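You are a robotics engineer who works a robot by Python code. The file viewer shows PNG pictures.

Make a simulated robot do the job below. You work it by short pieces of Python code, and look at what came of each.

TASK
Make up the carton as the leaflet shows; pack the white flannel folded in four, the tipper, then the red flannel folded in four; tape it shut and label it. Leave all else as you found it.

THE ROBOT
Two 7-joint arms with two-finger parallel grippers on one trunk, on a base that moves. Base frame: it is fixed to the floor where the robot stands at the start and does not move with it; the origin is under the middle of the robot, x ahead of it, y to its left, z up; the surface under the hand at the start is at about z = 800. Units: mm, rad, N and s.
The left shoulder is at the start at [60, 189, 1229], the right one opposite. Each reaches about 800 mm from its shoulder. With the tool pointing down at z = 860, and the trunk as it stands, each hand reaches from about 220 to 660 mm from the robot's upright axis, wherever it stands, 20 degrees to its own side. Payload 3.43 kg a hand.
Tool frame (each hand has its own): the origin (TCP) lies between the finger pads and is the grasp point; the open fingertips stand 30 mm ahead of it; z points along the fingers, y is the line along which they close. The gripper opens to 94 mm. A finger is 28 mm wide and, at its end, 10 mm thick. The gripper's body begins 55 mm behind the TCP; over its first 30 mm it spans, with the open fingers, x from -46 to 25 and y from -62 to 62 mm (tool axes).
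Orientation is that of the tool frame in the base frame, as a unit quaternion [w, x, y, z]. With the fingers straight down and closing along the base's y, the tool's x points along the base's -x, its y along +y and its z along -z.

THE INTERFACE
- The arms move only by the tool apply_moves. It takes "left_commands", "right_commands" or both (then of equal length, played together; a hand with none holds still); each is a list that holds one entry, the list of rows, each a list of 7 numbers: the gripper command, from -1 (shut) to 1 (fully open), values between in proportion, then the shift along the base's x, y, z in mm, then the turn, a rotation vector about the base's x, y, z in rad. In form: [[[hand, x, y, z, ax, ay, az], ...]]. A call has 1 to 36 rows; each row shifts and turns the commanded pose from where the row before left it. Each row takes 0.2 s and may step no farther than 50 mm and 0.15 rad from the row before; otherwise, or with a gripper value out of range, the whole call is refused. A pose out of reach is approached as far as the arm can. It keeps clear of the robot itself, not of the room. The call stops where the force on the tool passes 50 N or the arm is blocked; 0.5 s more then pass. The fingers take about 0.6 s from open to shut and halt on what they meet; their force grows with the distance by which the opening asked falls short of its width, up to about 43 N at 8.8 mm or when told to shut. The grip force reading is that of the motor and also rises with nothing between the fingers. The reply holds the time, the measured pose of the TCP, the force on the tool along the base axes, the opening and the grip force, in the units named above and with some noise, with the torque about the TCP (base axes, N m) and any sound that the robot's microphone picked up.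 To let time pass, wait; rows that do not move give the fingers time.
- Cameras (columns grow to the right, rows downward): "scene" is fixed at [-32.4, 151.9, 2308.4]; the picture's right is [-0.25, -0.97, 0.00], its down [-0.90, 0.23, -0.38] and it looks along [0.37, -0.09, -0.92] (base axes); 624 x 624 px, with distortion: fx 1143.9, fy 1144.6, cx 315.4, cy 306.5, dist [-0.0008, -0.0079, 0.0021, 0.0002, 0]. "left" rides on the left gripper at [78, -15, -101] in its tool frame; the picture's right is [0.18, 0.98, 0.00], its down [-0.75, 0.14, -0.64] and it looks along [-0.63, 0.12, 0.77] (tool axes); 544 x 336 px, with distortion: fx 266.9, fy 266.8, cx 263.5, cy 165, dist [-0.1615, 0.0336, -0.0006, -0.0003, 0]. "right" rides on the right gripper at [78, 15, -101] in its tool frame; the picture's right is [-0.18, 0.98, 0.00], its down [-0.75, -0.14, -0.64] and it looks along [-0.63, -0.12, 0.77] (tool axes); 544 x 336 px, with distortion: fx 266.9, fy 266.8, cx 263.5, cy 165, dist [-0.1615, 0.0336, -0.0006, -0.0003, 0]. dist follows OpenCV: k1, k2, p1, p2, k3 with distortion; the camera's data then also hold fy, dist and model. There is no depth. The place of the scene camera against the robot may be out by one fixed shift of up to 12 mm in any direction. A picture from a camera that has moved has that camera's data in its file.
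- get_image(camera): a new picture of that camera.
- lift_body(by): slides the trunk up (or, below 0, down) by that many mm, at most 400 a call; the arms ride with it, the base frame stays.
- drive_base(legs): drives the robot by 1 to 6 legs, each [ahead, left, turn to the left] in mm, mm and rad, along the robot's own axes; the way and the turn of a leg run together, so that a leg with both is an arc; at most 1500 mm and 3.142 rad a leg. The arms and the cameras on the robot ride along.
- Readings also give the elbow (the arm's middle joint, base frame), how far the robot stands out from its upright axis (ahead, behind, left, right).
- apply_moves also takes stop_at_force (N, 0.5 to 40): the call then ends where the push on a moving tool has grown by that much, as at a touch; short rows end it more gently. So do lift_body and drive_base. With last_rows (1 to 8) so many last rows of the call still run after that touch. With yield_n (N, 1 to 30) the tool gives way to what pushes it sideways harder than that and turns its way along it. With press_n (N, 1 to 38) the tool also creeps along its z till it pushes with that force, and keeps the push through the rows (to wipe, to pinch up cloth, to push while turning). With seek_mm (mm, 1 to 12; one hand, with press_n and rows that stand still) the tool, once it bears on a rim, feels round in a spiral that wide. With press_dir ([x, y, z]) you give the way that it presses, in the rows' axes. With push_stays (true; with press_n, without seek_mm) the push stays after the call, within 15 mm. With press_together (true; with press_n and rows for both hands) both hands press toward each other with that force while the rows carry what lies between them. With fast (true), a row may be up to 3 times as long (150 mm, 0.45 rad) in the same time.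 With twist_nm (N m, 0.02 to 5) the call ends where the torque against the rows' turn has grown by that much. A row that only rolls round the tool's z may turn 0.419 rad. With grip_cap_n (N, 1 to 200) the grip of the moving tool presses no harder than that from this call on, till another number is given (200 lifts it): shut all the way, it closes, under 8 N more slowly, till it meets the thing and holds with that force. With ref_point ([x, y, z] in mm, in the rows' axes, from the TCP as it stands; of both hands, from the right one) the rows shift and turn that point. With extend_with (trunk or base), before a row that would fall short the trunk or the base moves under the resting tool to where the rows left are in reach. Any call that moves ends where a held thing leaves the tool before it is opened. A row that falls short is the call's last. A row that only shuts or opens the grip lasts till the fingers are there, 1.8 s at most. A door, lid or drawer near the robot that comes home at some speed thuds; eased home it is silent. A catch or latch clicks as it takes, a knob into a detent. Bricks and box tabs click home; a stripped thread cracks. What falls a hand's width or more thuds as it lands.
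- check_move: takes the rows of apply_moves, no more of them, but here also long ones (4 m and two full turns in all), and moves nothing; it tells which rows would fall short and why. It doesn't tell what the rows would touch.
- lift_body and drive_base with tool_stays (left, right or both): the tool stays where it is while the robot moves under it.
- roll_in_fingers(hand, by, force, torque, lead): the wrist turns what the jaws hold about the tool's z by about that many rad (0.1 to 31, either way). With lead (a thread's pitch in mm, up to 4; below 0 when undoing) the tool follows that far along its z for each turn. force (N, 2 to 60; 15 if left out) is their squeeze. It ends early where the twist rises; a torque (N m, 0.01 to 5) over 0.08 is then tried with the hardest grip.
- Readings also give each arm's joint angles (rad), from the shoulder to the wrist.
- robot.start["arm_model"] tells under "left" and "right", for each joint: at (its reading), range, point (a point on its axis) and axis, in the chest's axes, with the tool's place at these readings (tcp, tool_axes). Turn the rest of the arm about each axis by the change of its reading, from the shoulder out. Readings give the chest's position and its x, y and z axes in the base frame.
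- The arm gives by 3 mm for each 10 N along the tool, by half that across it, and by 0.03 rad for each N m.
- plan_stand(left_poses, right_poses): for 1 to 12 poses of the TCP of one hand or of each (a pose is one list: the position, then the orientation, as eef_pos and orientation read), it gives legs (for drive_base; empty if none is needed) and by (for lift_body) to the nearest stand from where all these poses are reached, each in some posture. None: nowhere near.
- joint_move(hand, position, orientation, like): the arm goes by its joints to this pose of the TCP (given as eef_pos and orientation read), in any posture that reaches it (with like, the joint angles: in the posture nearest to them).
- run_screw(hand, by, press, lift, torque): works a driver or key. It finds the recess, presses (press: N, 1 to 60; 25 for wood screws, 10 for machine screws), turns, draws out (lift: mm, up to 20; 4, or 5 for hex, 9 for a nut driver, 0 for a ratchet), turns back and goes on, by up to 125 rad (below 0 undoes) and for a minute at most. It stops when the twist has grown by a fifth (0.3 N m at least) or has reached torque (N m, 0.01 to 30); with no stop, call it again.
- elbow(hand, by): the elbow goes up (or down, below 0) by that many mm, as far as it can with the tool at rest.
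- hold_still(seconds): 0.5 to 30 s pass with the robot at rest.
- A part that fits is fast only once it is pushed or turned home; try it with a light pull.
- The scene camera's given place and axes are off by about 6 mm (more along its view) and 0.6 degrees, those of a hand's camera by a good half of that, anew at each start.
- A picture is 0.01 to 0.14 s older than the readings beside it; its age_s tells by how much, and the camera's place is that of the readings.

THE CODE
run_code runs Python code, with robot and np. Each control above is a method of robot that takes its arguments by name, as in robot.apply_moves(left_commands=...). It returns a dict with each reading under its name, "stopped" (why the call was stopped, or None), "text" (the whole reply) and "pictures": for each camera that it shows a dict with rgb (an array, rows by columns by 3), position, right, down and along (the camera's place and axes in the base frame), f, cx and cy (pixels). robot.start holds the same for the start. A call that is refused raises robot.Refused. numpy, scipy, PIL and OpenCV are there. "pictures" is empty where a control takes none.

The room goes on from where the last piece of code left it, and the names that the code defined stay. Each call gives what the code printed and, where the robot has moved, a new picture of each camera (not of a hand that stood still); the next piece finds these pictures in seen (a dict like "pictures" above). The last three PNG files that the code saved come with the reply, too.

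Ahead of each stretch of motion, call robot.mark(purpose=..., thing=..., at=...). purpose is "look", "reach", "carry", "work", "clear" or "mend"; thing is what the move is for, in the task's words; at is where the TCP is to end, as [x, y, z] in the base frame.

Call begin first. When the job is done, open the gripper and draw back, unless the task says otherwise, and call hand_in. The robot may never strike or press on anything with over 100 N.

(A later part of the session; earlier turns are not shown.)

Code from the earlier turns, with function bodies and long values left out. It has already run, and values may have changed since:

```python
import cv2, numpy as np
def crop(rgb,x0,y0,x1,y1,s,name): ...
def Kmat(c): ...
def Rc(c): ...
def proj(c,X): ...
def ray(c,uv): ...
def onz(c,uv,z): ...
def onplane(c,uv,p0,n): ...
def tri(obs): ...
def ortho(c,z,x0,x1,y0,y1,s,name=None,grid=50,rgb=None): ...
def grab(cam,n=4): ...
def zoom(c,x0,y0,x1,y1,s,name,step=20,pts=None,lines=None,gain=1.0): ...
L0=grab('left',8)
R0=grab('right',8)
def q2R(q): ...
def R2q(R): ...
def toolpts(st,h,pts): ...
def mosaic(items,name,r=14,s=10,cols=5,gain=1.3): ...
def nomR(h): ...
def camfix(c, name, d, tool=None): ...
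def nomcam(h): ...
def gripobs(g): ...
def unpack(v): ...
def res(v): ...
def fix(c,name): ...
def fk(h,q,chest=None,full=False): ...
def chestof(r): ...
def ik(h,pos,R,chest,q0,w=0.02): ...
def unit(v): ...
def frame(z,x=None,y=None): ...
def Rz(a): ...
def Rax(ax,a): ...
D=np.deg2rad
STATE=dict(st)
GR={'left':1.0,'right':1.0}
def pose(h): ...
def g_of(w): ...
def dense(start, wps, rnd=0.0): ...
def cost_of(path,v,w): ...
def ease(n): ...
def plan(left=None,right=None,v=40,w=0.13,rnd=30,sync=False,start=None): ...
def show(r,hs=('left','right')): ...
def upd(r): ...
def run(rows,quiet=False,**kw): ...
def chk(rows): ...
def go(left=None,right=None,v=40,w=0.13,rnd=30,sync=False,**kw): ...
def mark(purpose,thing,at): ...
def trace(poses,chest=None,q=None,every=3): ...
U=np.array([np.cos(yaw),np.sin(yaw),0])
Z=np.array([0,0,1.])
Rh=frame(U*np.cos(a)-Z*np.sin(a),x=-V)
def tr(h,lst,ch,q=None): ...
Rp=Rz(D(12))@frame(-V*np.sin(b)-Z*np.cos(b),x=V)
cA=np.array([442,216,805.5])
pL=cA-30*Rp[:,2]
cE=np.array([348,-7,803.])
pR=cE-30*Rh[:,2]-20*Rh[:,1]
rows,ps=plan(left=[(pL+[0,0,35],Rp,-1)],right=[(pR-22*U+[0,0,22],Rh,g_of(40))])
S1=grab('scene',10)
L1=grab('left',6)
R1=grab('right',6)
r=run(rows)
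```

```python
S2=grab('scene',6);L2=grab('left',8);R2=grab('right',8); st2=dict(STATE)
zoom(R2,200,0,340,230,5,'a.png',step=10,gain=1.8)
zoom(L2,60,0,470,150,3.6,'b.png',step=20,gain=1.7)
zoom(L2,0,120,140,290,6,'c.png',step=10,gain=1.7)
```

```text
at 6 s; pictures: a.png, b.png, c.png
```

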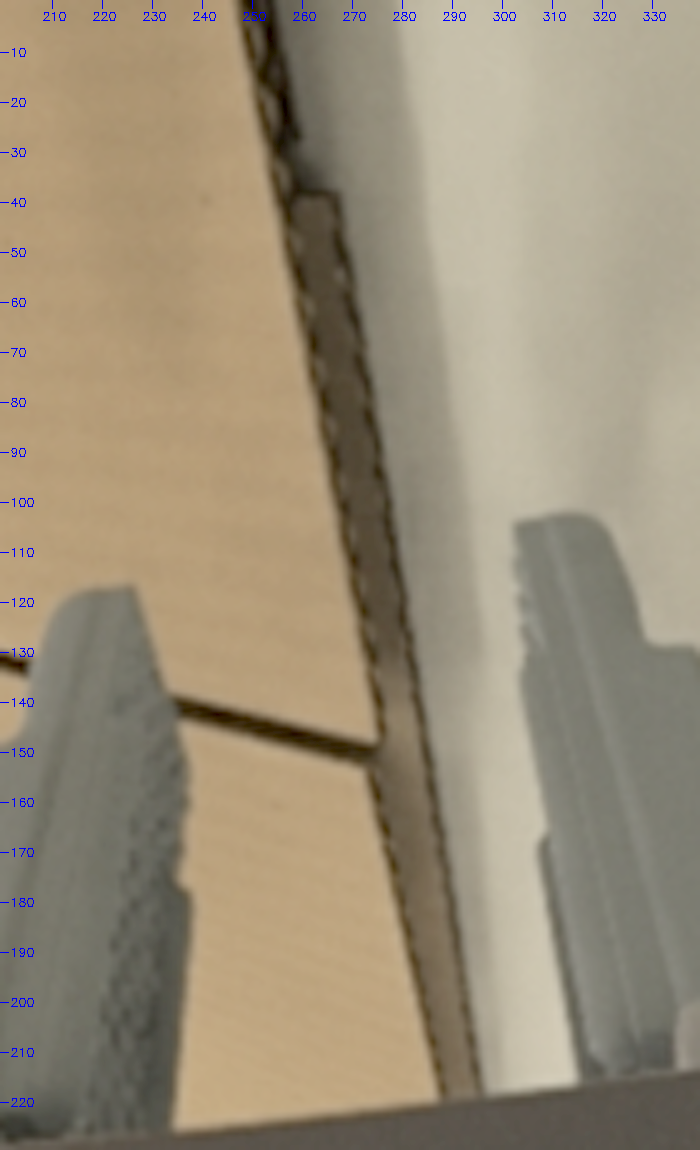

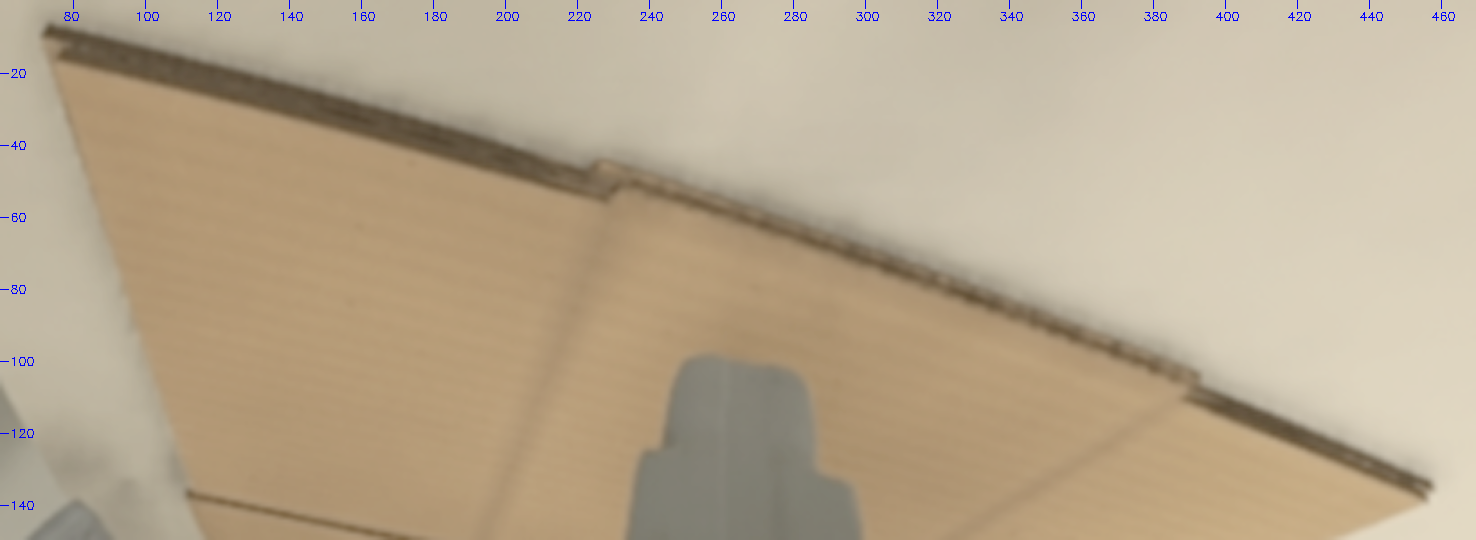

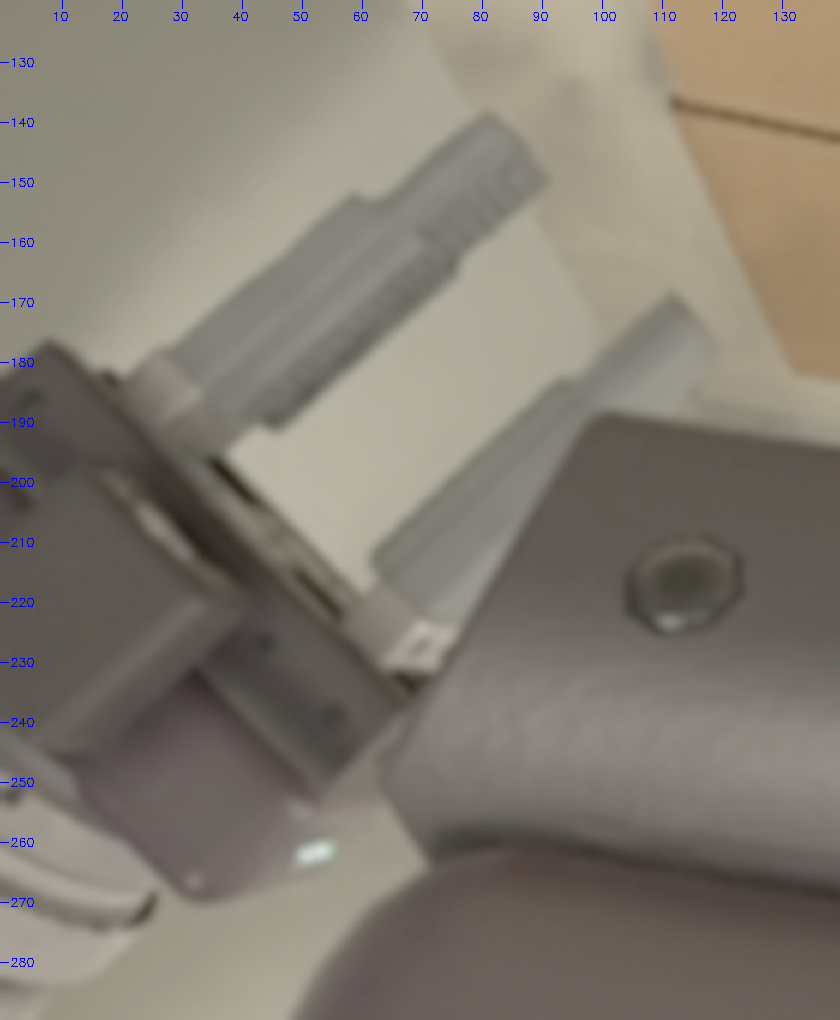

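```python
mosaic([(R2,(274.6,148.8)),(R2,(273,153)),(R2,(266.5,38)),(R1,(268.3,173)),(R1,(272.5,174.3)),(R1,(218.5,178.5)),(R0,(269,59.5)),(L2,(75,16)),(L2,(71.5,9)),(L2,(232,52)),(L2,(392,108)),(L2,(111.5,137)),(S1,(218,523.5)),(S1,(399,465)),(S1,(523.5,421))],'m.png',gain=1.8)
F=lambda c,n:fix(c,n)
r0,r1,r2,l0,l1,l2=F(R0,'right'),F(R1,'right'),F(R2,'right'),F(L0,'left'),F(L1,'left'),F(L2,'left')
print('P3l',tri([(r0,(342.2,44.5)),(r1,(268.3,173)),(r2,(274.6,148.8))]))
print('P3s',tri([(r0,(348.5,46.5)),(r1,(272.5,174.3)),(r2,(273,153))]))
print('Blow',tri([(r0,(269,59.5)),(r1,(218.5,178.5)),(r2,(266.5,38))]))
print('P1',tri([(l0,(257.7,13)),(l2,(75,16))]))
print('P1low',tri([(l0,(257.9,8.3)),(l2,(71.5,9))]))
print('P4',tri([(l0,(255.5,86.5)),(l2,(232,52))]))
print('P5',tri([(l0,(250,160)),(l2,(392,108))]))
print('P6',tri([(l0,(245.3,198.3)),(l2,(455.5,138.5))]))
```

```text
P3l (array([347.146,  22.391, 817.119]), [1.1461390332000032, 3.6585480674336237, 4.716361012305094])
P3s (array([349.911,  27.923, 817.017]), [1.0674985649176436, 3.152463838075986, 4.047172493689648])
Blow (array([353.639, -50.652, 805.424]), [1.1485903531633266, 3.0466370186712446, 4.052896090403907])
P1 (array([327.903, 200.154, 803.005]), [1.1609087291452425, 1.1609087291452425])
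P1low (array([323.717, 199.349, 798.279]), [1.4848585051778773, 1.4848585051778866])
P4 (array([417.171, 213.47 , 801.983]), [0.7393981330284496, 0.7393981330286226])
P5 (array([539.328, 225.622, 801.158]), [0.3772455168588621, 0.37724551685885255])
P6 (array([625.564, 230.156, 801.703]), [0.391226413323303, 0.3912264133233312])
at 6 s; pictures: m.png
```

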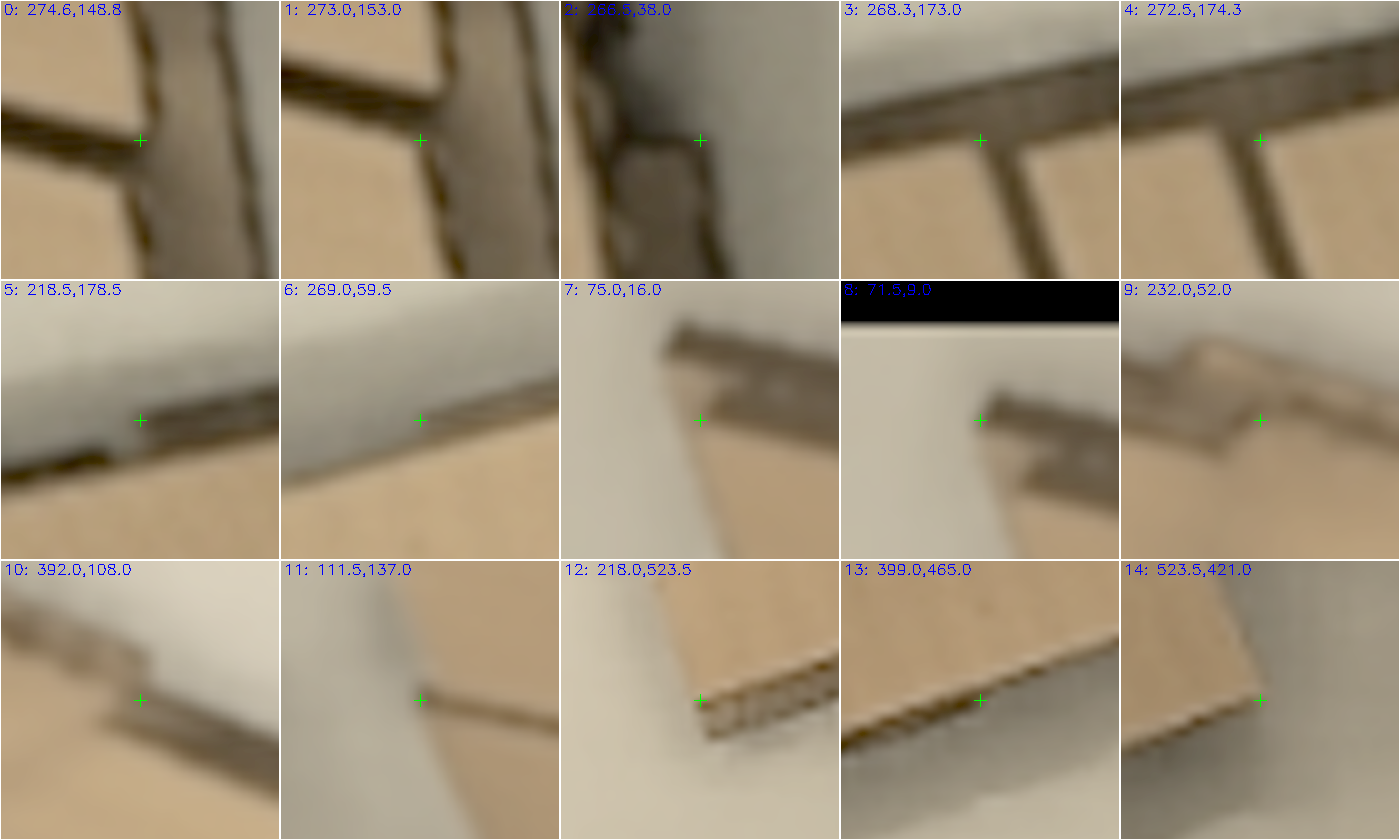

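```python
mark('reach','carton',[436,226,826])
r=run({'left':[[-1,0,-2,-14,0,0,0],[-1,0,-1.7,-14,0,0,0]]},quiet=True)
r=run({'left':[[-1,0,0,-3,0,0,0]]*7},stop_at_force=4)
p,R=pose('right'); lead=p+30*R[:,2]+20.6*R[:,1]; print('lead',lead)
mark('reach','carton',p+[10,0,-20])
r=run({'right':[[GR['right'],8,0,-9,0,0,0]]},quiet=True)
r=run({'right':[[GR['right'],0,0,-2,0,0,0]]*10},stop_at_force=3)
p,R=pose('right'); lead=p+30*R[:,2]+20.6*R[:,1]; print('lead',lead)
```

```text
t=8.6 stopped: stopped in row 5 (left hand): the force on the tool changed by as much as was asked; the commanded pose now lies on the row's line, as far along as the tool got
  left [435.7 226.1 831.1] z [ 0.16 -0.51 -0.85] F [1.2, 1.0, 0.7] T [-0.14, 0.13, -0.1] open 0.0 33.5 q [0.08, 1.31, 0.54, 0.6, 0.86, 0.76, -2.0]
  > left joints allow a turn about the tool's z of: [1.222, -5.061]
  > stopped in row 5 (left hand): the force on the tool changed by as much as was asked; the commanded pose now lies on the row's line, as far along as the tool got
lead [324.731  -9.941 824.709]
t=10.5 stopped: stopped in row 5 (right hand): the force on the tool changed by as much as was asked; the commanded pose now lies on the row's line, as far along as the tool got
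  right [331.8  -9.8 846.7] z [ 0.57  0.05 -0.82] F [-0.2, -0.1, 0.8] T [0.07, 0.05, 0.01] open 41.2 0.0 q [-0.22, 0.46, 1.64, 0.7, -2.87, 0.27, 1.41]
  > right joints allow a turn about the tool's z of: [1.571, -4.363]
  > stopped in row 5 (right hand): the force on the tool changed by as much as was asked; the commanded pose now lies on the row's line, as far along as the tool got
lead [331.918  -9.761 810.308]
at 11 s; pictures: scene, right, left
```

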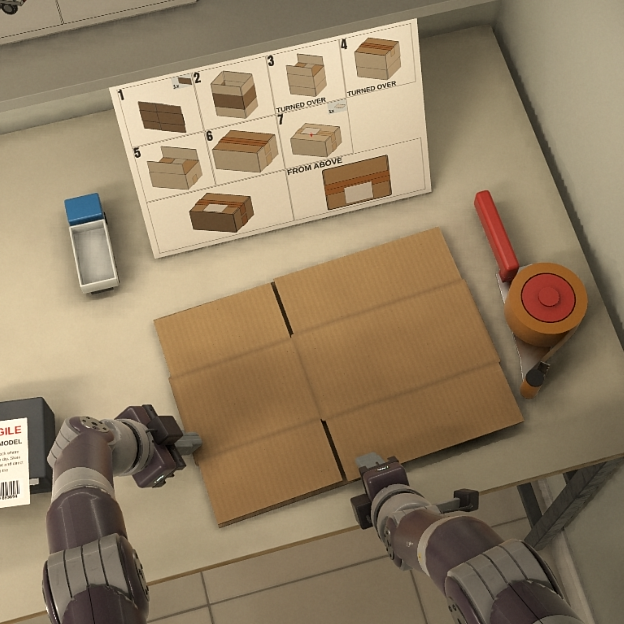

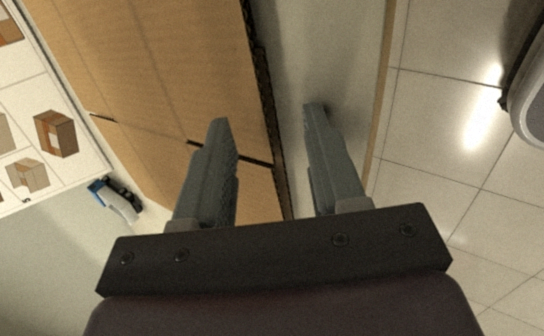

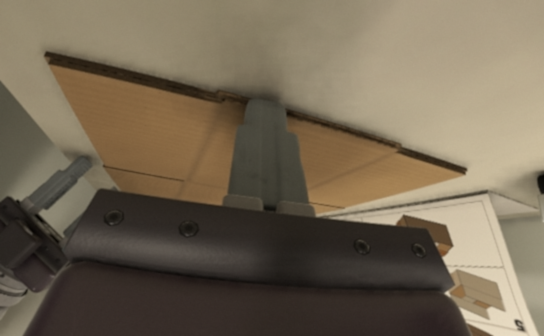

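```python
L3=grab('left',8);R3=grab('right',8);S3=grab('scene',6); st3=dict(STATE)
zoom(L3,190,70,350,170,8,'a.png',step=10,gain=1.8)
zoom(R3,220,20,350,200,6,'b.png',step=10,gain=1.8)
l3,r3=F(L3,'left'),F(R3,'right')
for z in (815,817,819,821):
    print(z,onz(r2,(274.6,148.8),z),onz(r2,(262,70),z),onz(r3,(272,163),z))
```

```text
815 [354.581  27.437 815.   ] [357.529 -33.435 815.   ] [355.066  27.018 815.   ]
817 [353.102  25.384 817.   ] [356.002 -34.495 817.   ] [353.525  24.704 817.   ]
819 [351.622  23.33  819.   ] [354.474 -35.555 819.   ] [351.983  22.39  819.   ]
821 [350.142  21.277 821.   ] [352.946 -36.615 821.   ] [350.441  20.076 821.   ]
at 11 s; pictures: a.png, b.png
```

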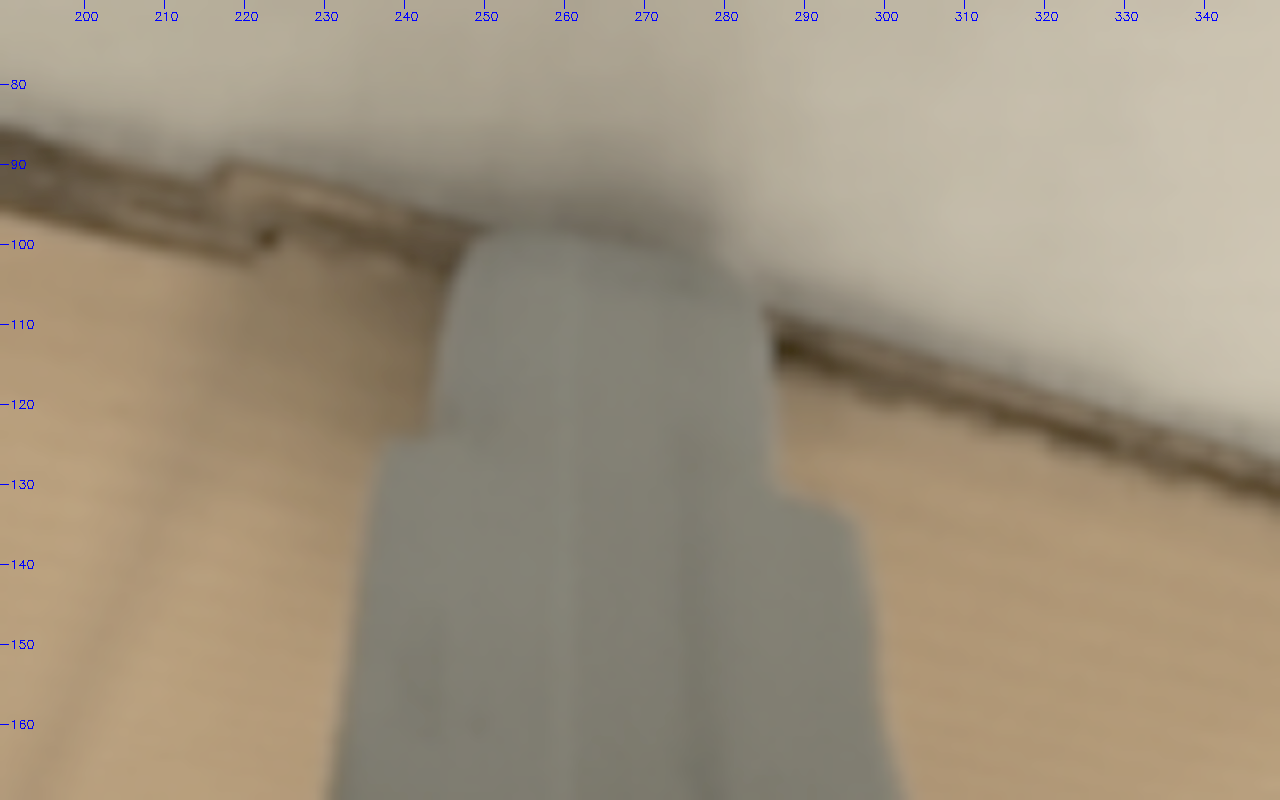

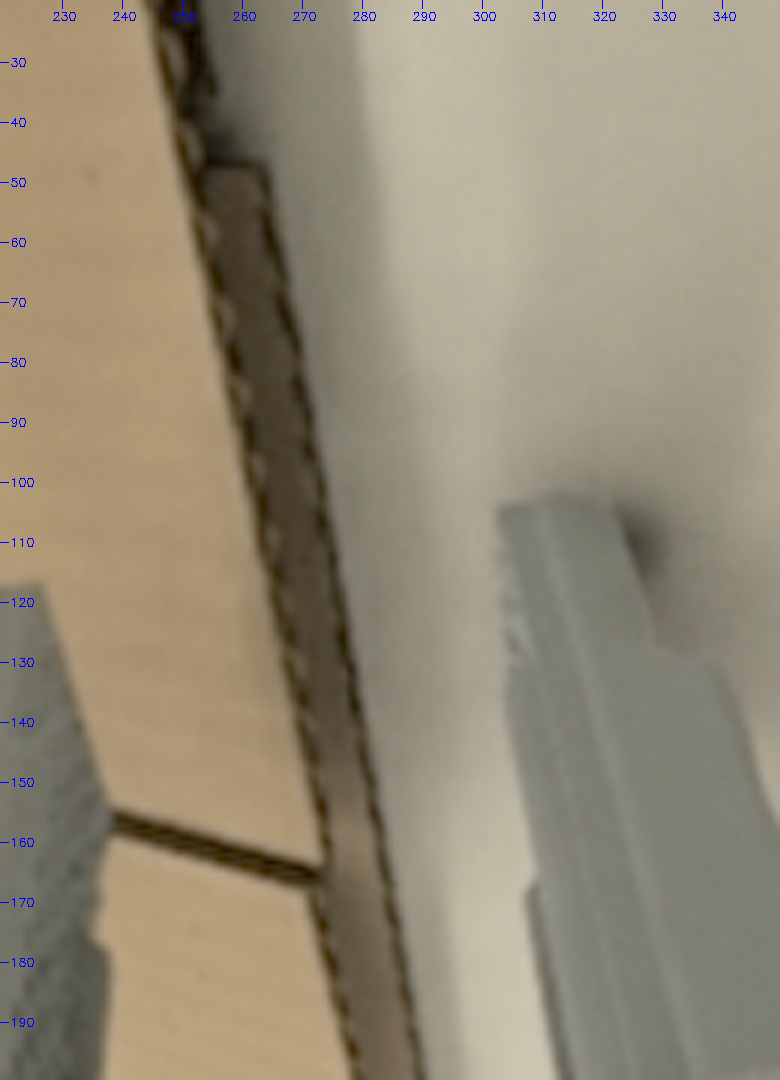

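```python
mark('work','carton',pose('left')[0])
r=run({'left':[[-1,0,0,0,0,0,0]]*3},press_n=5,press_dir=[0,0,-1],push_stays=True)
p,R=pose('right'); gR=GR['right']
mark('work','carton',p+28*U+[0,0,20])
def rw(g,dp,dr=(0,0,0)): return [float(g)]+[float(x) for x in dp]+[float(x) for x in dr]
rows={'right':[rw(gR,6*U+2*Z),rw(gR,9*U),rw(gR,6*U),rw(gR,3*U),rw(gR,1.5*U)]}
r=run(rows)
R4=grab('right',4); zoom(R4,220,20,350,200,6,'b.png',step=10,gain=1.8)
```

```text
t=11.3 stopped: None
  left [436.  226.3 830.3] z [ 0.16 -0.51 -0.85] F [0.7, 1.8, 3.9] T [-0.24, 0.12, -0.1] open 0.0 33.3 q [0.08, 1.31, 0.54, 0.59, 0.86, 0.76, -2.0]
  > left joints allow a turn about the tool's z of: [1.222, -5.061]
t=13.4 stopped: None
  right [358.   -7.3 848.7] z [ 0.57  0.05 -0.82] F [-1.1, -1.6, -0.3] T [0.01, 0.07, 0.05] open 41.5 1.0 q [-0.21, 0.56, 1.51, 0.69, -2.83, 0.23, 1.37]
  > right joints allow a turn about the tool's z of: [1.745, -4.363]
at 13 s; pictures: scene, right, b.png
```

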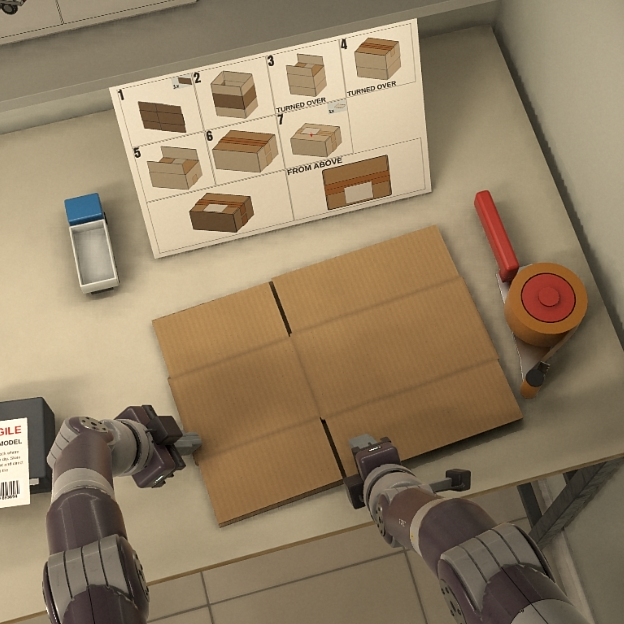

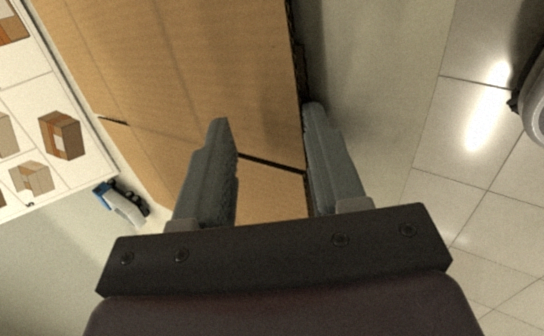

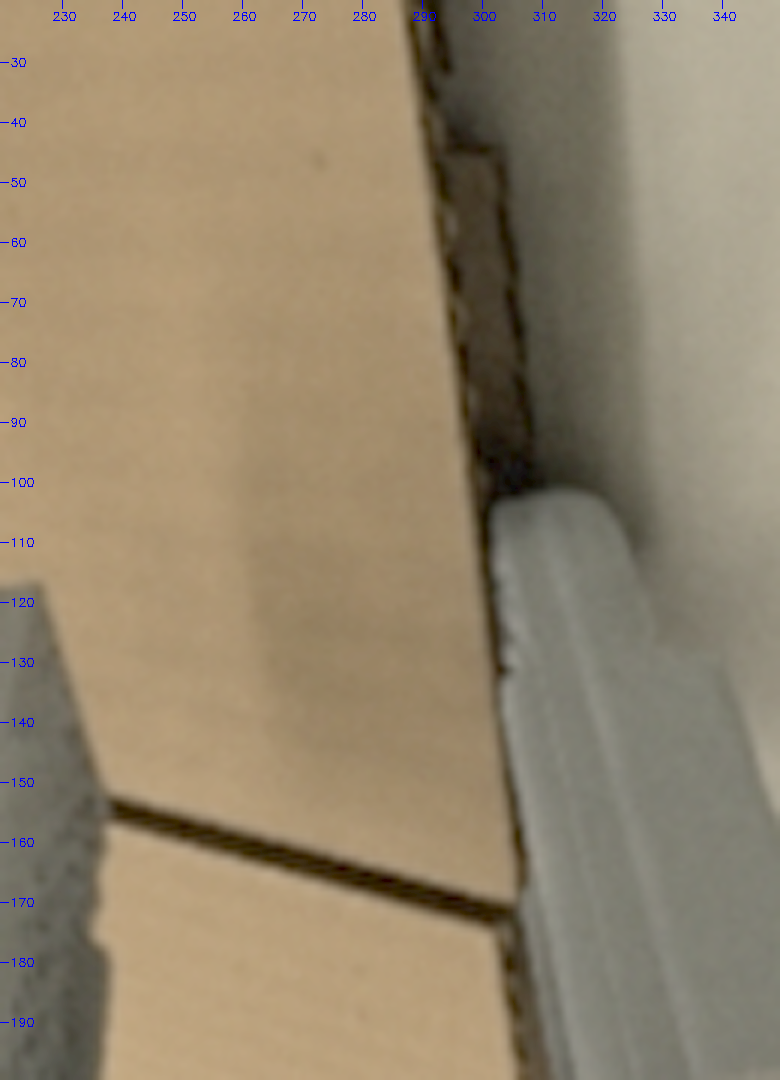

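```python
rows={'right':[rw(gR,0.6*U+2*Z),rw(gR,0.8*U+4*Z),rw(gR,1.0*U+5*Z),rw(gR,1.3*U+6*Z),rw(gR,1.5*U+5*Z)]}
r=run(rows)
R4=grab('right',4); zoom(R4,200,0,380,220,5,'b.png',step=10,gain=1.6)
L4=grab('left',4); zoom(L4,0,20,480,260,3,'a.png',step=20,gain=1.5)
```

```text
t=14.7 stopped: None
  right [363.2  -7.  871. ] z [ 0.57  0.05 -0.82] F [-1.3, -1.5, -1.2] T [0.0, 0.06, 0.03] open 41.5 1.3 q [-0.21, 0.48, 1.5, 0.75, -2.79, 0.2, 1.33]
  > right joints allow a turn about the tool's z of: [1.92, -4.363]
at 15 s; pictures: scene, right, b.png, a.png
```

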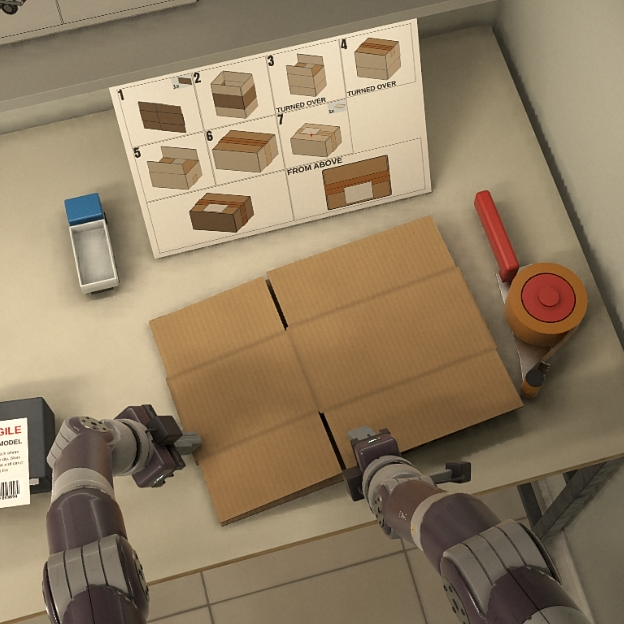

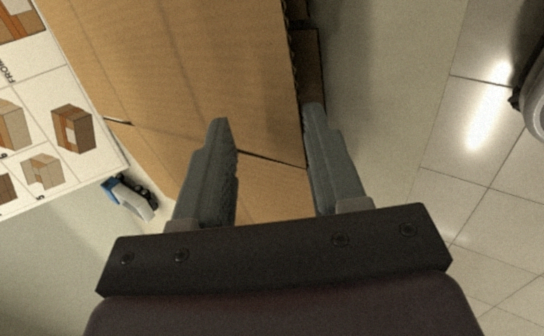

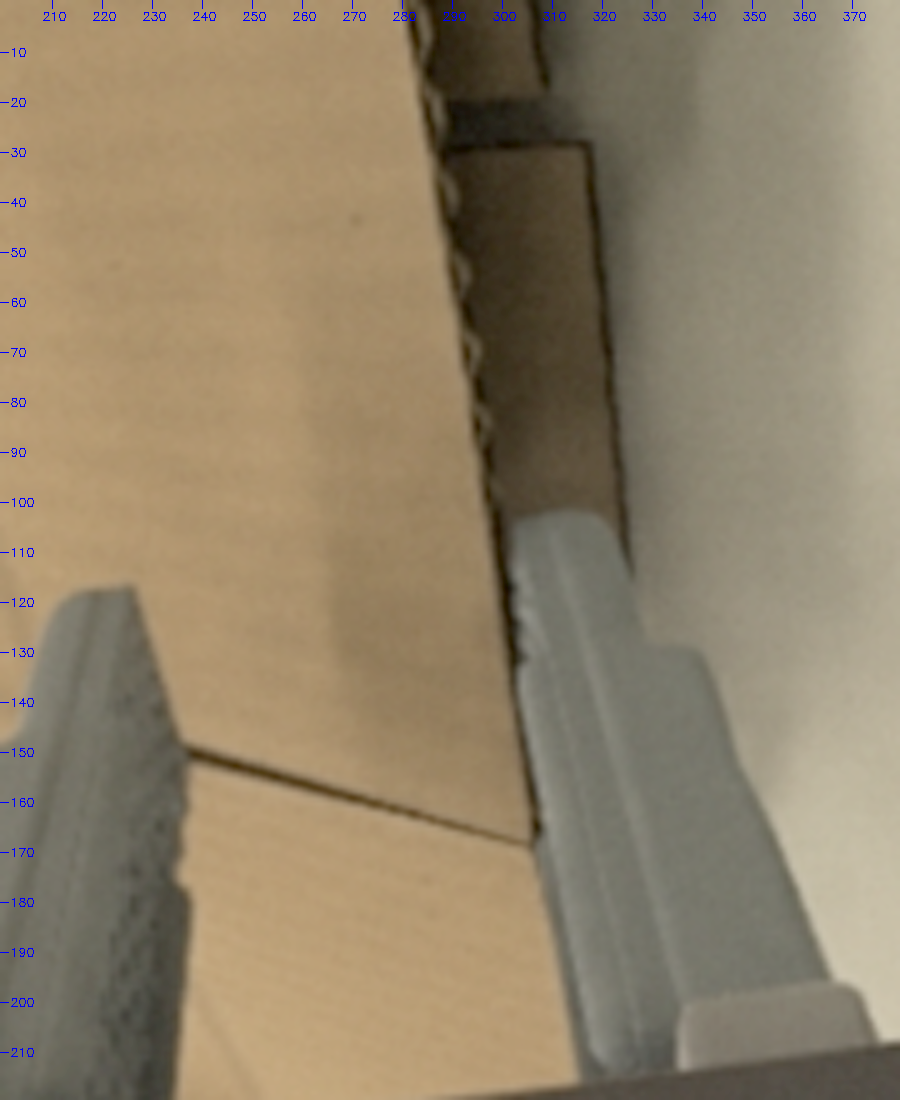

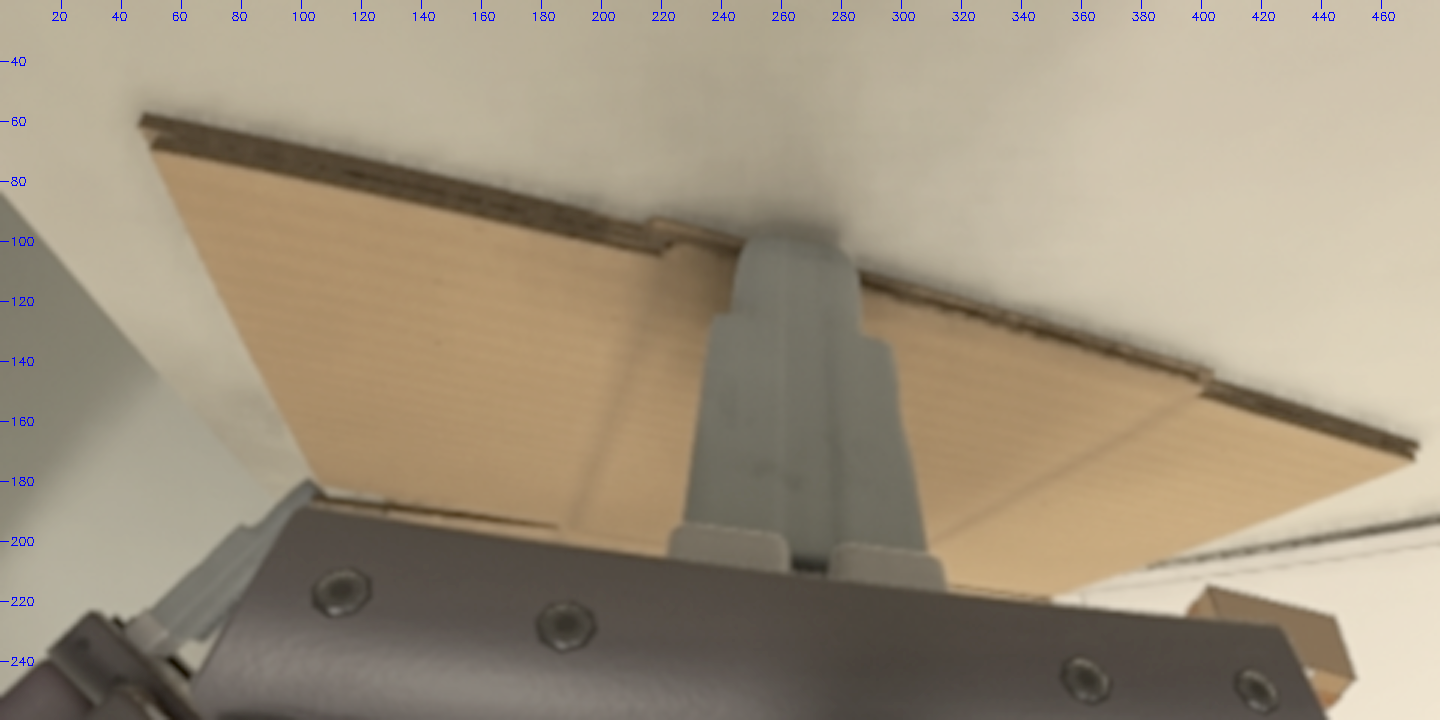

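```python
Sx=F(grab('scene',4),'scene')
a_,b_=onz(Sx,(150,321.5),806),onz(Sx,(221.5,522.5),806); print(a_,b_,np.degrees(np.arctan2(*(a_-b_)[[1,0]])))
yaw=D(7.0); U=np.array([np.cos(yaw),np.sin(yaw),0]); V=np.array([-np.sin(yaw),np.cos(yaw),0])
p,R=pose('right'); Et=np.array([0,20.7,25.5]); E0=p+R@Et; print(E0)
Wd=180.; th0=D(9)
wps=[]
for s in np.linspace(0,1,9)[1:]:
    th=th0+s*(D(28)-th0); a=D(55)+s*(D(3)-D(55))
    E=E0+Wd*((np.cos(th0)-np.cos(th))*V+(np.sin(th)-np.sin(th0))*Z)+5*s*U
    yw=D(5.4)+s*(yaw-D(5.4)); Rn=Rz(yw)@frame([np.cos(a),0,-np.sin(a)],x=[0,-1,0])
    wps.append((E-Rn@Et,Rn,gR))
rows,ps=plan(right=wps,v=12,w=0.07,rnd=0); chk(rows); print(wps[-1][0])
p2=wps[-1][0]+45*U
rows2,ps2=plan(right=wps+[(p2,None,None),(p2+[-10,60,70],None,None),(p2+[-20,160,95],None,None),(p2+[-25,220,80],None,None)],v=30,rnd=0); chk(rows2)
```

```text
[634.798 236.056 806.   ] [330.199 197.262 806.   ] 7.258135514112726
[360.705  -7.298 838.252]
15 rows: right hand would fall short: row 4, 6, 9, 13, 14 (row 4: joint 3, 5 at its end (1 is at the shoulder); short by 5.0 mm and 0.07 rad; another posture of the arm reaches the last pose; with extend_with the robot looks for a place from which the rows are in reach)
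[339.17    9.053 916.605]
19 rows: right hand would fall short: row 2, 3, 5, 7, 8 (row 2: joint 3, 5 at its end (1 is at the shoulder); short by 4.0 mm and 0.07 rad; another posture of the arm reaches the last pose; with extend_with the robot looks for a place from which the rows are in reach)
at 15 s; pictures: scene
```

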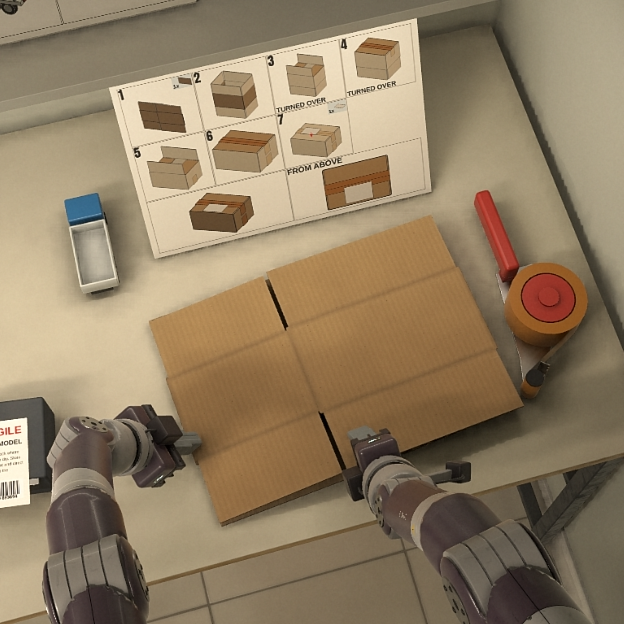

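```python
def lvl(yend,aend=3):
    wps=[]
    for s in np.linspace(0,1,9)[1:]:
        th=th0+s*(D(28)-th0); a=D(55)+s*(D(aend)-D(55))
        E=E0+Wd*((np.cos(th0)-np.cos(th))*V+(np.sin(th)-np.sin(th0))*Z)+4*s*U
        yw=D(5.4)+min(1,1.6*s)*(D(yend)-D(5.4)); Rn=Rz(yw)@frame([np.cos(a),0,-np.sin(a)],x=[0,-1,0])
        wps.append((E-Rn@Et,Rn,gR))
    return wps
for ye in (2,0,-3):
    wps=lvl(ye); p2=wps[-1][0]+45*U
    rows,ps=plan(right=wps+[(p2,None,None),(p2+[-10,60,70],None,None),(p2+[-20,160,95],None,None),(p2+[-25,220,80],None,None)],v=25,w=0.07,rnd=0); chk(rows)
```

```text
27 rows: right hand would fall short: row 9, 10, 11, 12, 13, 14 (row 9: joint 3, 5, 6 at its end (1 is at the shoulder); short by 3.0 mm and 0.052 rad; another posture of the arm reaches the last pose; with extend_with the robot looks for a place from which the rows are in reach)
27 rows: right hand would fall short: row 9, 10, 11, 12, 13, 14 (row 9: joint 3, 6 at its end (1 is at the shoulder); short by 3.0 mm and 0.052 rad; another posture of the arm reaches the last pose; with extend_with the robot looks for a place from which the rows are in reach)
27 rows: right hand would fall short: row 10, 11, 12, 13, 14 (row 10: joint 3, 6 at its end (1 is at the shoulder); short by 4.0 mm and 0.07 rad; another posture of the arm reaches the last pose; with extend_with the robot looks for a place from which the rows are in reach)
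at 15 s; pictures: scene
```

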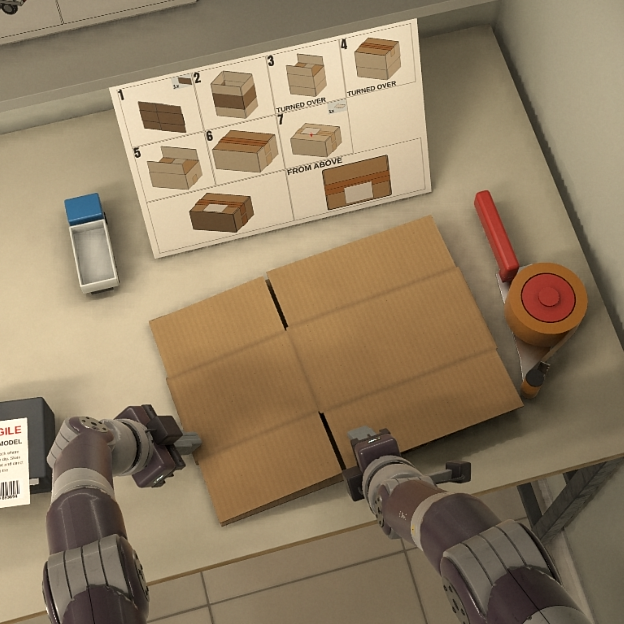

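```python
def lvl(yend,aend,thend):
    wps=[]
    for s in np.linspace(0,1,11)[1:]:
        th=th0+s*(D(thend)-th0); a=D(55)+s*(D(aend)-D(55))
        E=E0+Wd*((np.cos(th0)-np.cos(th))*V+(np.sin(th)-np.sin(th0))*Z)+4*s*U
        yw=D(5.4)+min(1,2*s)*(D(yend)-D(5.4)); Rn=Rz(yw)@frame([np.cos(a),0,-np.sin(a)],x=[0,-1,0])
        wps.append((E-Rn@Et,Rn,gR))
    return wps
for ye,ae,te in ((2,6,42),(2,10,38),(3,12,35)):
    wps=lvl(ye,ae,te); p2=wps[-1][0]+45*U
    ar=[(p2+Wd*((np.cos(D(te))-np.cos(D(t_)))*V+(np.sin(D(t_))-np.sin(D(te)))*Z),None,None) for t_ in (60,75,90,105)]
    rows,ps=plan(right=wps+[(p2,None,None)]+ar,v=25,w=0.07,rnd=0); chk(rows)
trace(ps)
```

```text
24 rows: right hand would fall short: row 9, 10, 11, 12, 13 (row 9: joint 3, 6 at its end (1 is at the shoulder); short by 4.0 mm and 0.035 rad; another posture of the arm reaches the last pose; with extend_with the robot looks for a place from which the rows are in reach)
23 rows: right hand would fall short: row 9, 10, 11, 12 (row 9: joint 3, 6 at its end (1 is at the shoulder); short by 5.0 mm and 0.052 rad; another posture of the arm reaches the last pose; with extend_with the robot looks for a place from which the rows are in reach)
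23 rows: right hand would fall short: row 9, 10, 11 (row 9: joint 3, 5, 6 at its end (1 is at the shoulder); short by 4.0 mm and 0.052 rad; another posture of the arm reaches the last pose; with extend_with the robot looks for a place from which the rows are in reach)
right 0 [-0.21  0.46  1.53  0.74 -2.82  0.24  1.36] err 0 0.00 elb [ 104.  -46. 1274.] wr [ 240.  -17. 1039.]
right 3 [-0.26  0.38  1.63  0.81 -2.83  0.53  1.43] err 0 0.01 elb [  88.  -40. 1277.] wr [ 203.  -10. 1032.]
right 6 [-0.31  0.4   1.63  0.91 -2.83  0.85  1.49] err 0 0.00 elb [  86.  -30. 1274.] wr [ 172.   -2. 1017.]
right 9 [-0.36  0.36  1.63  0.96 -2.78  0.93  1.49] err 3 0.14 elb [  82.  -22. 1281.] wr [ 163.    9. 1022.]
right 10 [-0.38  0.34  1.63  0.97 -2.76  0.93  1.48] err 5 0.20 elb [  79.  -19. 1285.] wr [ 162.   14. 1027.]
right 11 [-0.38  0.36  1.63  0.92 -2.75  0.93  1.47] err 5 0.22 elb [  80.  -19. 1281.] wr [ 169.   17. 1025.]
right 12 [-0.36  0.45  1.63  0.78 -2.77  0.93  1.46] err 4 0.16 elb [  85.  -21. 1264.] wr [ 188.   19. 1014.]
right 13 [-0.39  0.46  1.63  0.73 -2.74  0.93  1.44] err 3 0.13 elb [  84.  -16. 1262.] wr [ 194.   29. 1017.]
right 15 [-0.5   0.35  1.63  0.78 -2.61  0.93  1.37] err 2 0.10 elb [  71.    0. 1282.] wr [ 187.   63. 1043.]
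right 18 [-0.68  0.33  1.63  0.69 -2.37  0.93  1.23] err 1 0.05 elb [  52.   27. 1286.] wr [ 175.  126. 1064.]
right 21 [-0.84  0.52  1.63  0.34 -2.11  0.93  1.01] err 0 0.02 elb [  36.   55. 1251.] wr [ 164.  198. 1057.]
right 22 [-0.86  0.56  1.63  0.26 -2.07  0.93  0.97] err 0 0.01 elb [  33.   58. 1242.] wr [ 162.  209. 1054.]
at 15 s; pictures: scene
```

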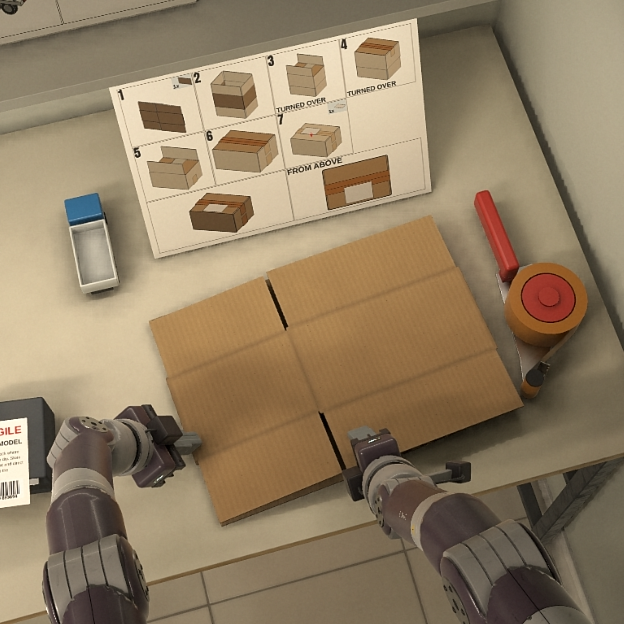

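```python
def hookpose(th,a,yw,fw):
    E=E0+Wd*((np.cos(th0)-np.cos(D(th)))*V+(np.sin(D(th))-np.sin(th0))*Z)+fw*U
    Rn=Rz(D(yw))@frame([np.cos(D(a)),0,-np.sin(D(a))],x=[0,-1,0]); return (E-Rn@Et,Rn,gR)
def path2(amin,y1,y2):
    k=[(9,55,5.4,0),(10,amin-4,5,0.7),(11,amin,7,1.2),(12,amin,y1,1.6),(14,amin-15,y1+0.3,2.2),(19,35,y2,3),(28,3,7,4)]
    out=[]
    for a_,b_ in zip(k[:-1],k[1:]):
        for s in (1/3,2/3,1): out.append(hookpose(*(np.array(a_)*(1-s)+np.array(b_)*s)))
    return out
for amin in (63,66,70):
  for y1 in (11,13):
    rows,ps=plan(right=path2(amin,y1,12),v=12,w=0.06,rnd=0); print(amin,y1); chk(rows)
```

```text
63 11
23 rows: right hand would fall short: row 7, 9, 11, 13, 22 (row 7: joint 3, 5 at its end (1 is at the shoulder); short by 3.0 mm and 0.07 rad; another posture of the arm reaches the last pose; with extend_with the robot looks for a place from which the rows are in reach)
63 13
23 rows: every row is in reach
66 11
24 rows: right hand would fall short: row 8 (row 8: joint 3 at its end (1 is at the shoulder); short by 2.0 mm and 0.052 rad; another posture of the arm reaches the last pose; with extend_with the robot looks for a place from which the rows are in reach)
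66 13
25 rows: every row is in reach
70 11
27 rows: every row is in reach
70 13
27 rows: right hand would fall short: row 11 (row 11: joint 3 at its end (1 is at the shoulder); short by 2.0 mm and 0.052 rad; another posture of the arm reaches the last pose; with extend_with the robot looks for a place from which the rows are in reach)
at 15 s; pictures: scene
```

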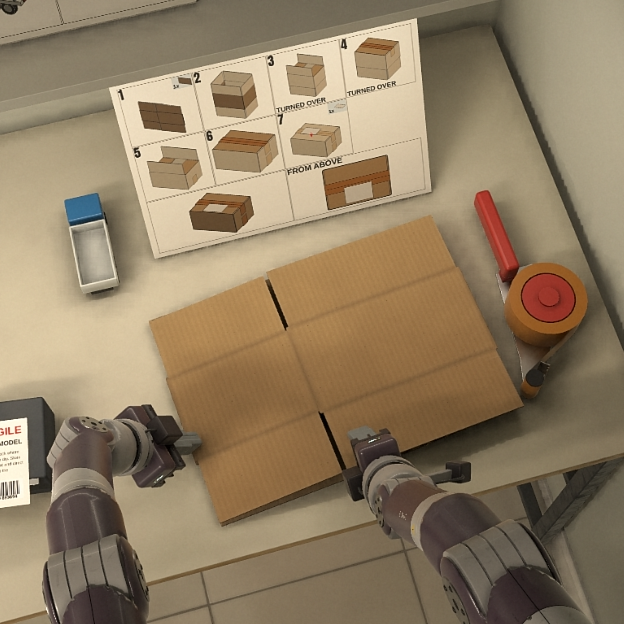

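```python
mark('work','carton',pose('left')[0])
r=run({'left':[[-1,0,0,0,0,0,0]]*3},press_n=11,press_dir=[0,0,-1],push_stays=True)
wp=path2(66,12.8,12)
rows,ps=plan(right=wp[:9],v=8,w=0.03,rnd=0); chk(rows)
mark('work','carton',wp[8][0])
r=run(rows)
```

```text
t=15.5 stopped: None
  left [436.9 226.6 829.8] z [ 0.16 -0.51 -0.84] F [-1.2, 1.9, 10.5] T [-0.38, 0.21, -0.13] open 0.0 33.1 q [0.09, 1.33, 0.52, 0.58, 0.86, 0.77, -2.0]
  > left joints allow a turn about the tool's z of: [1.222, -5.061]
11 rows: every row is in reach
t=18.2 stopped: None
  right [371.6  -3.3 879.4] z [ 0.4   0.09 -0.91] F [0.0, -0.4, 0.3] T [0.06, 0.02, 0.01] open 41.2 0.1 q [-0.17, 0.6, 1.15, 0.94, -2.51, -0.03, 0.89]
  > right joints allow a turn about the tool's z of: [4.363, -4.189]
at 18 s; pictures: scene, right
```

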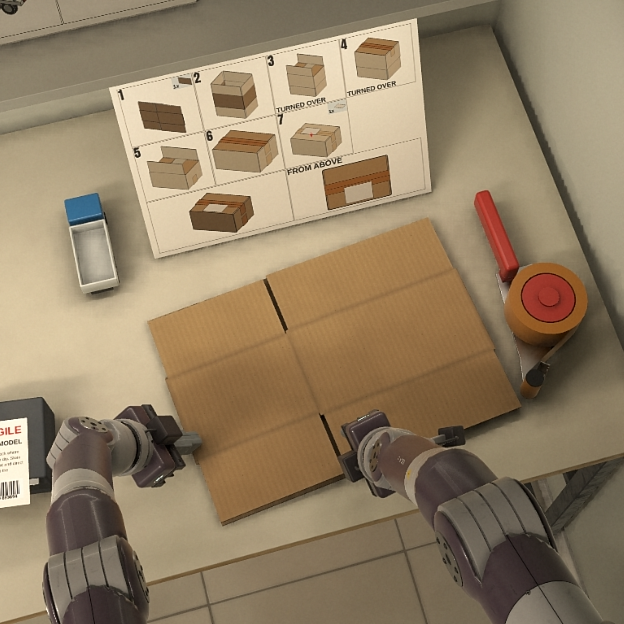

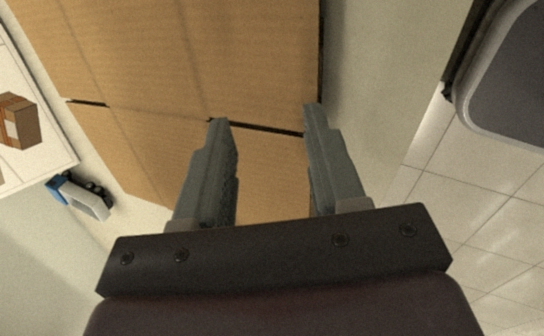

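```python
Sx=F(grab('scene',6),'scene'); 
a_,b_=onz(Sx,(148.3,321.5),806),onz(Sx,(222.3,522.5),806); print(a_,b_,np.degrees(np.arctan2(*(a_-b_)[[1,0]])))
rx=F(grab('right',6),'right'); zoom(rx,200,0,380,220,5,'b.png',step=10,gain=1.6)
yaw=D(7.8); U=np.array([np.cos(yaw),np.sin(yaw),0]); V=np.array([-np.sin(yaw),np.cos(yaw),0])
a=D(45); Rh=frame(U*np.cos(a)-Z*np.sin(a),x=-V)
pt=np.array([340,-14,835])-Rh@np.array([0,20.6,30]); ch=chestof(STATE)
qt=[-0.2,0.8,0.9,1.2,0.2,-0.6,-1.7]
for k in range(3): qt,e1,e2=ik('right',pt,Rh,ch,qt)
print(pt,qt,e1,e2); q0=np.array(STATE['right_joint angles'])
for s in np.linspace(0,1,9):
    T,Rt=fk('right',q0+s*(qt-q0),ch); print(T.round(),min((T+Rt@np.array([x,y,30]))[2] for x in(-14,14) for y in(-31,31)).round(),(T+Rt@[95,15,-101]).round())
```

```text
[635.382 238.395 806.   ] [329.945 196.239 806.   ] 7.858369196602866
[333.415 -14.902 870.78 ] [-0.189  0.7    1.057  1.377  0.053 -0.778 -1.572] 2.0752828356483823e-08 1.3120358849984268e-09
[370.  -4. 880.] 840.0 [ 337. -109.  966.]
[336.   8. 864.] 825.0 [ 316. -102.  947.]
[311.  27. 857.] 817.0 [298. -92. 929.]
[297.  46. 855.] 815.0 [286. -80. 915.]
[295.  60. 858.] 816.0 [280. -70. 906.]
[303.  63. 862.] 819.0 [279. -68. 903.]
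[317.  52. 866.] 821.0 [280. -76. 906.]
[329.  26. 869.] 824.0 [276. -95. 915.]
[333. -15. 871.] 828.0 [ 265. -120.  932.]
at 18 s; pictures: b.png
```

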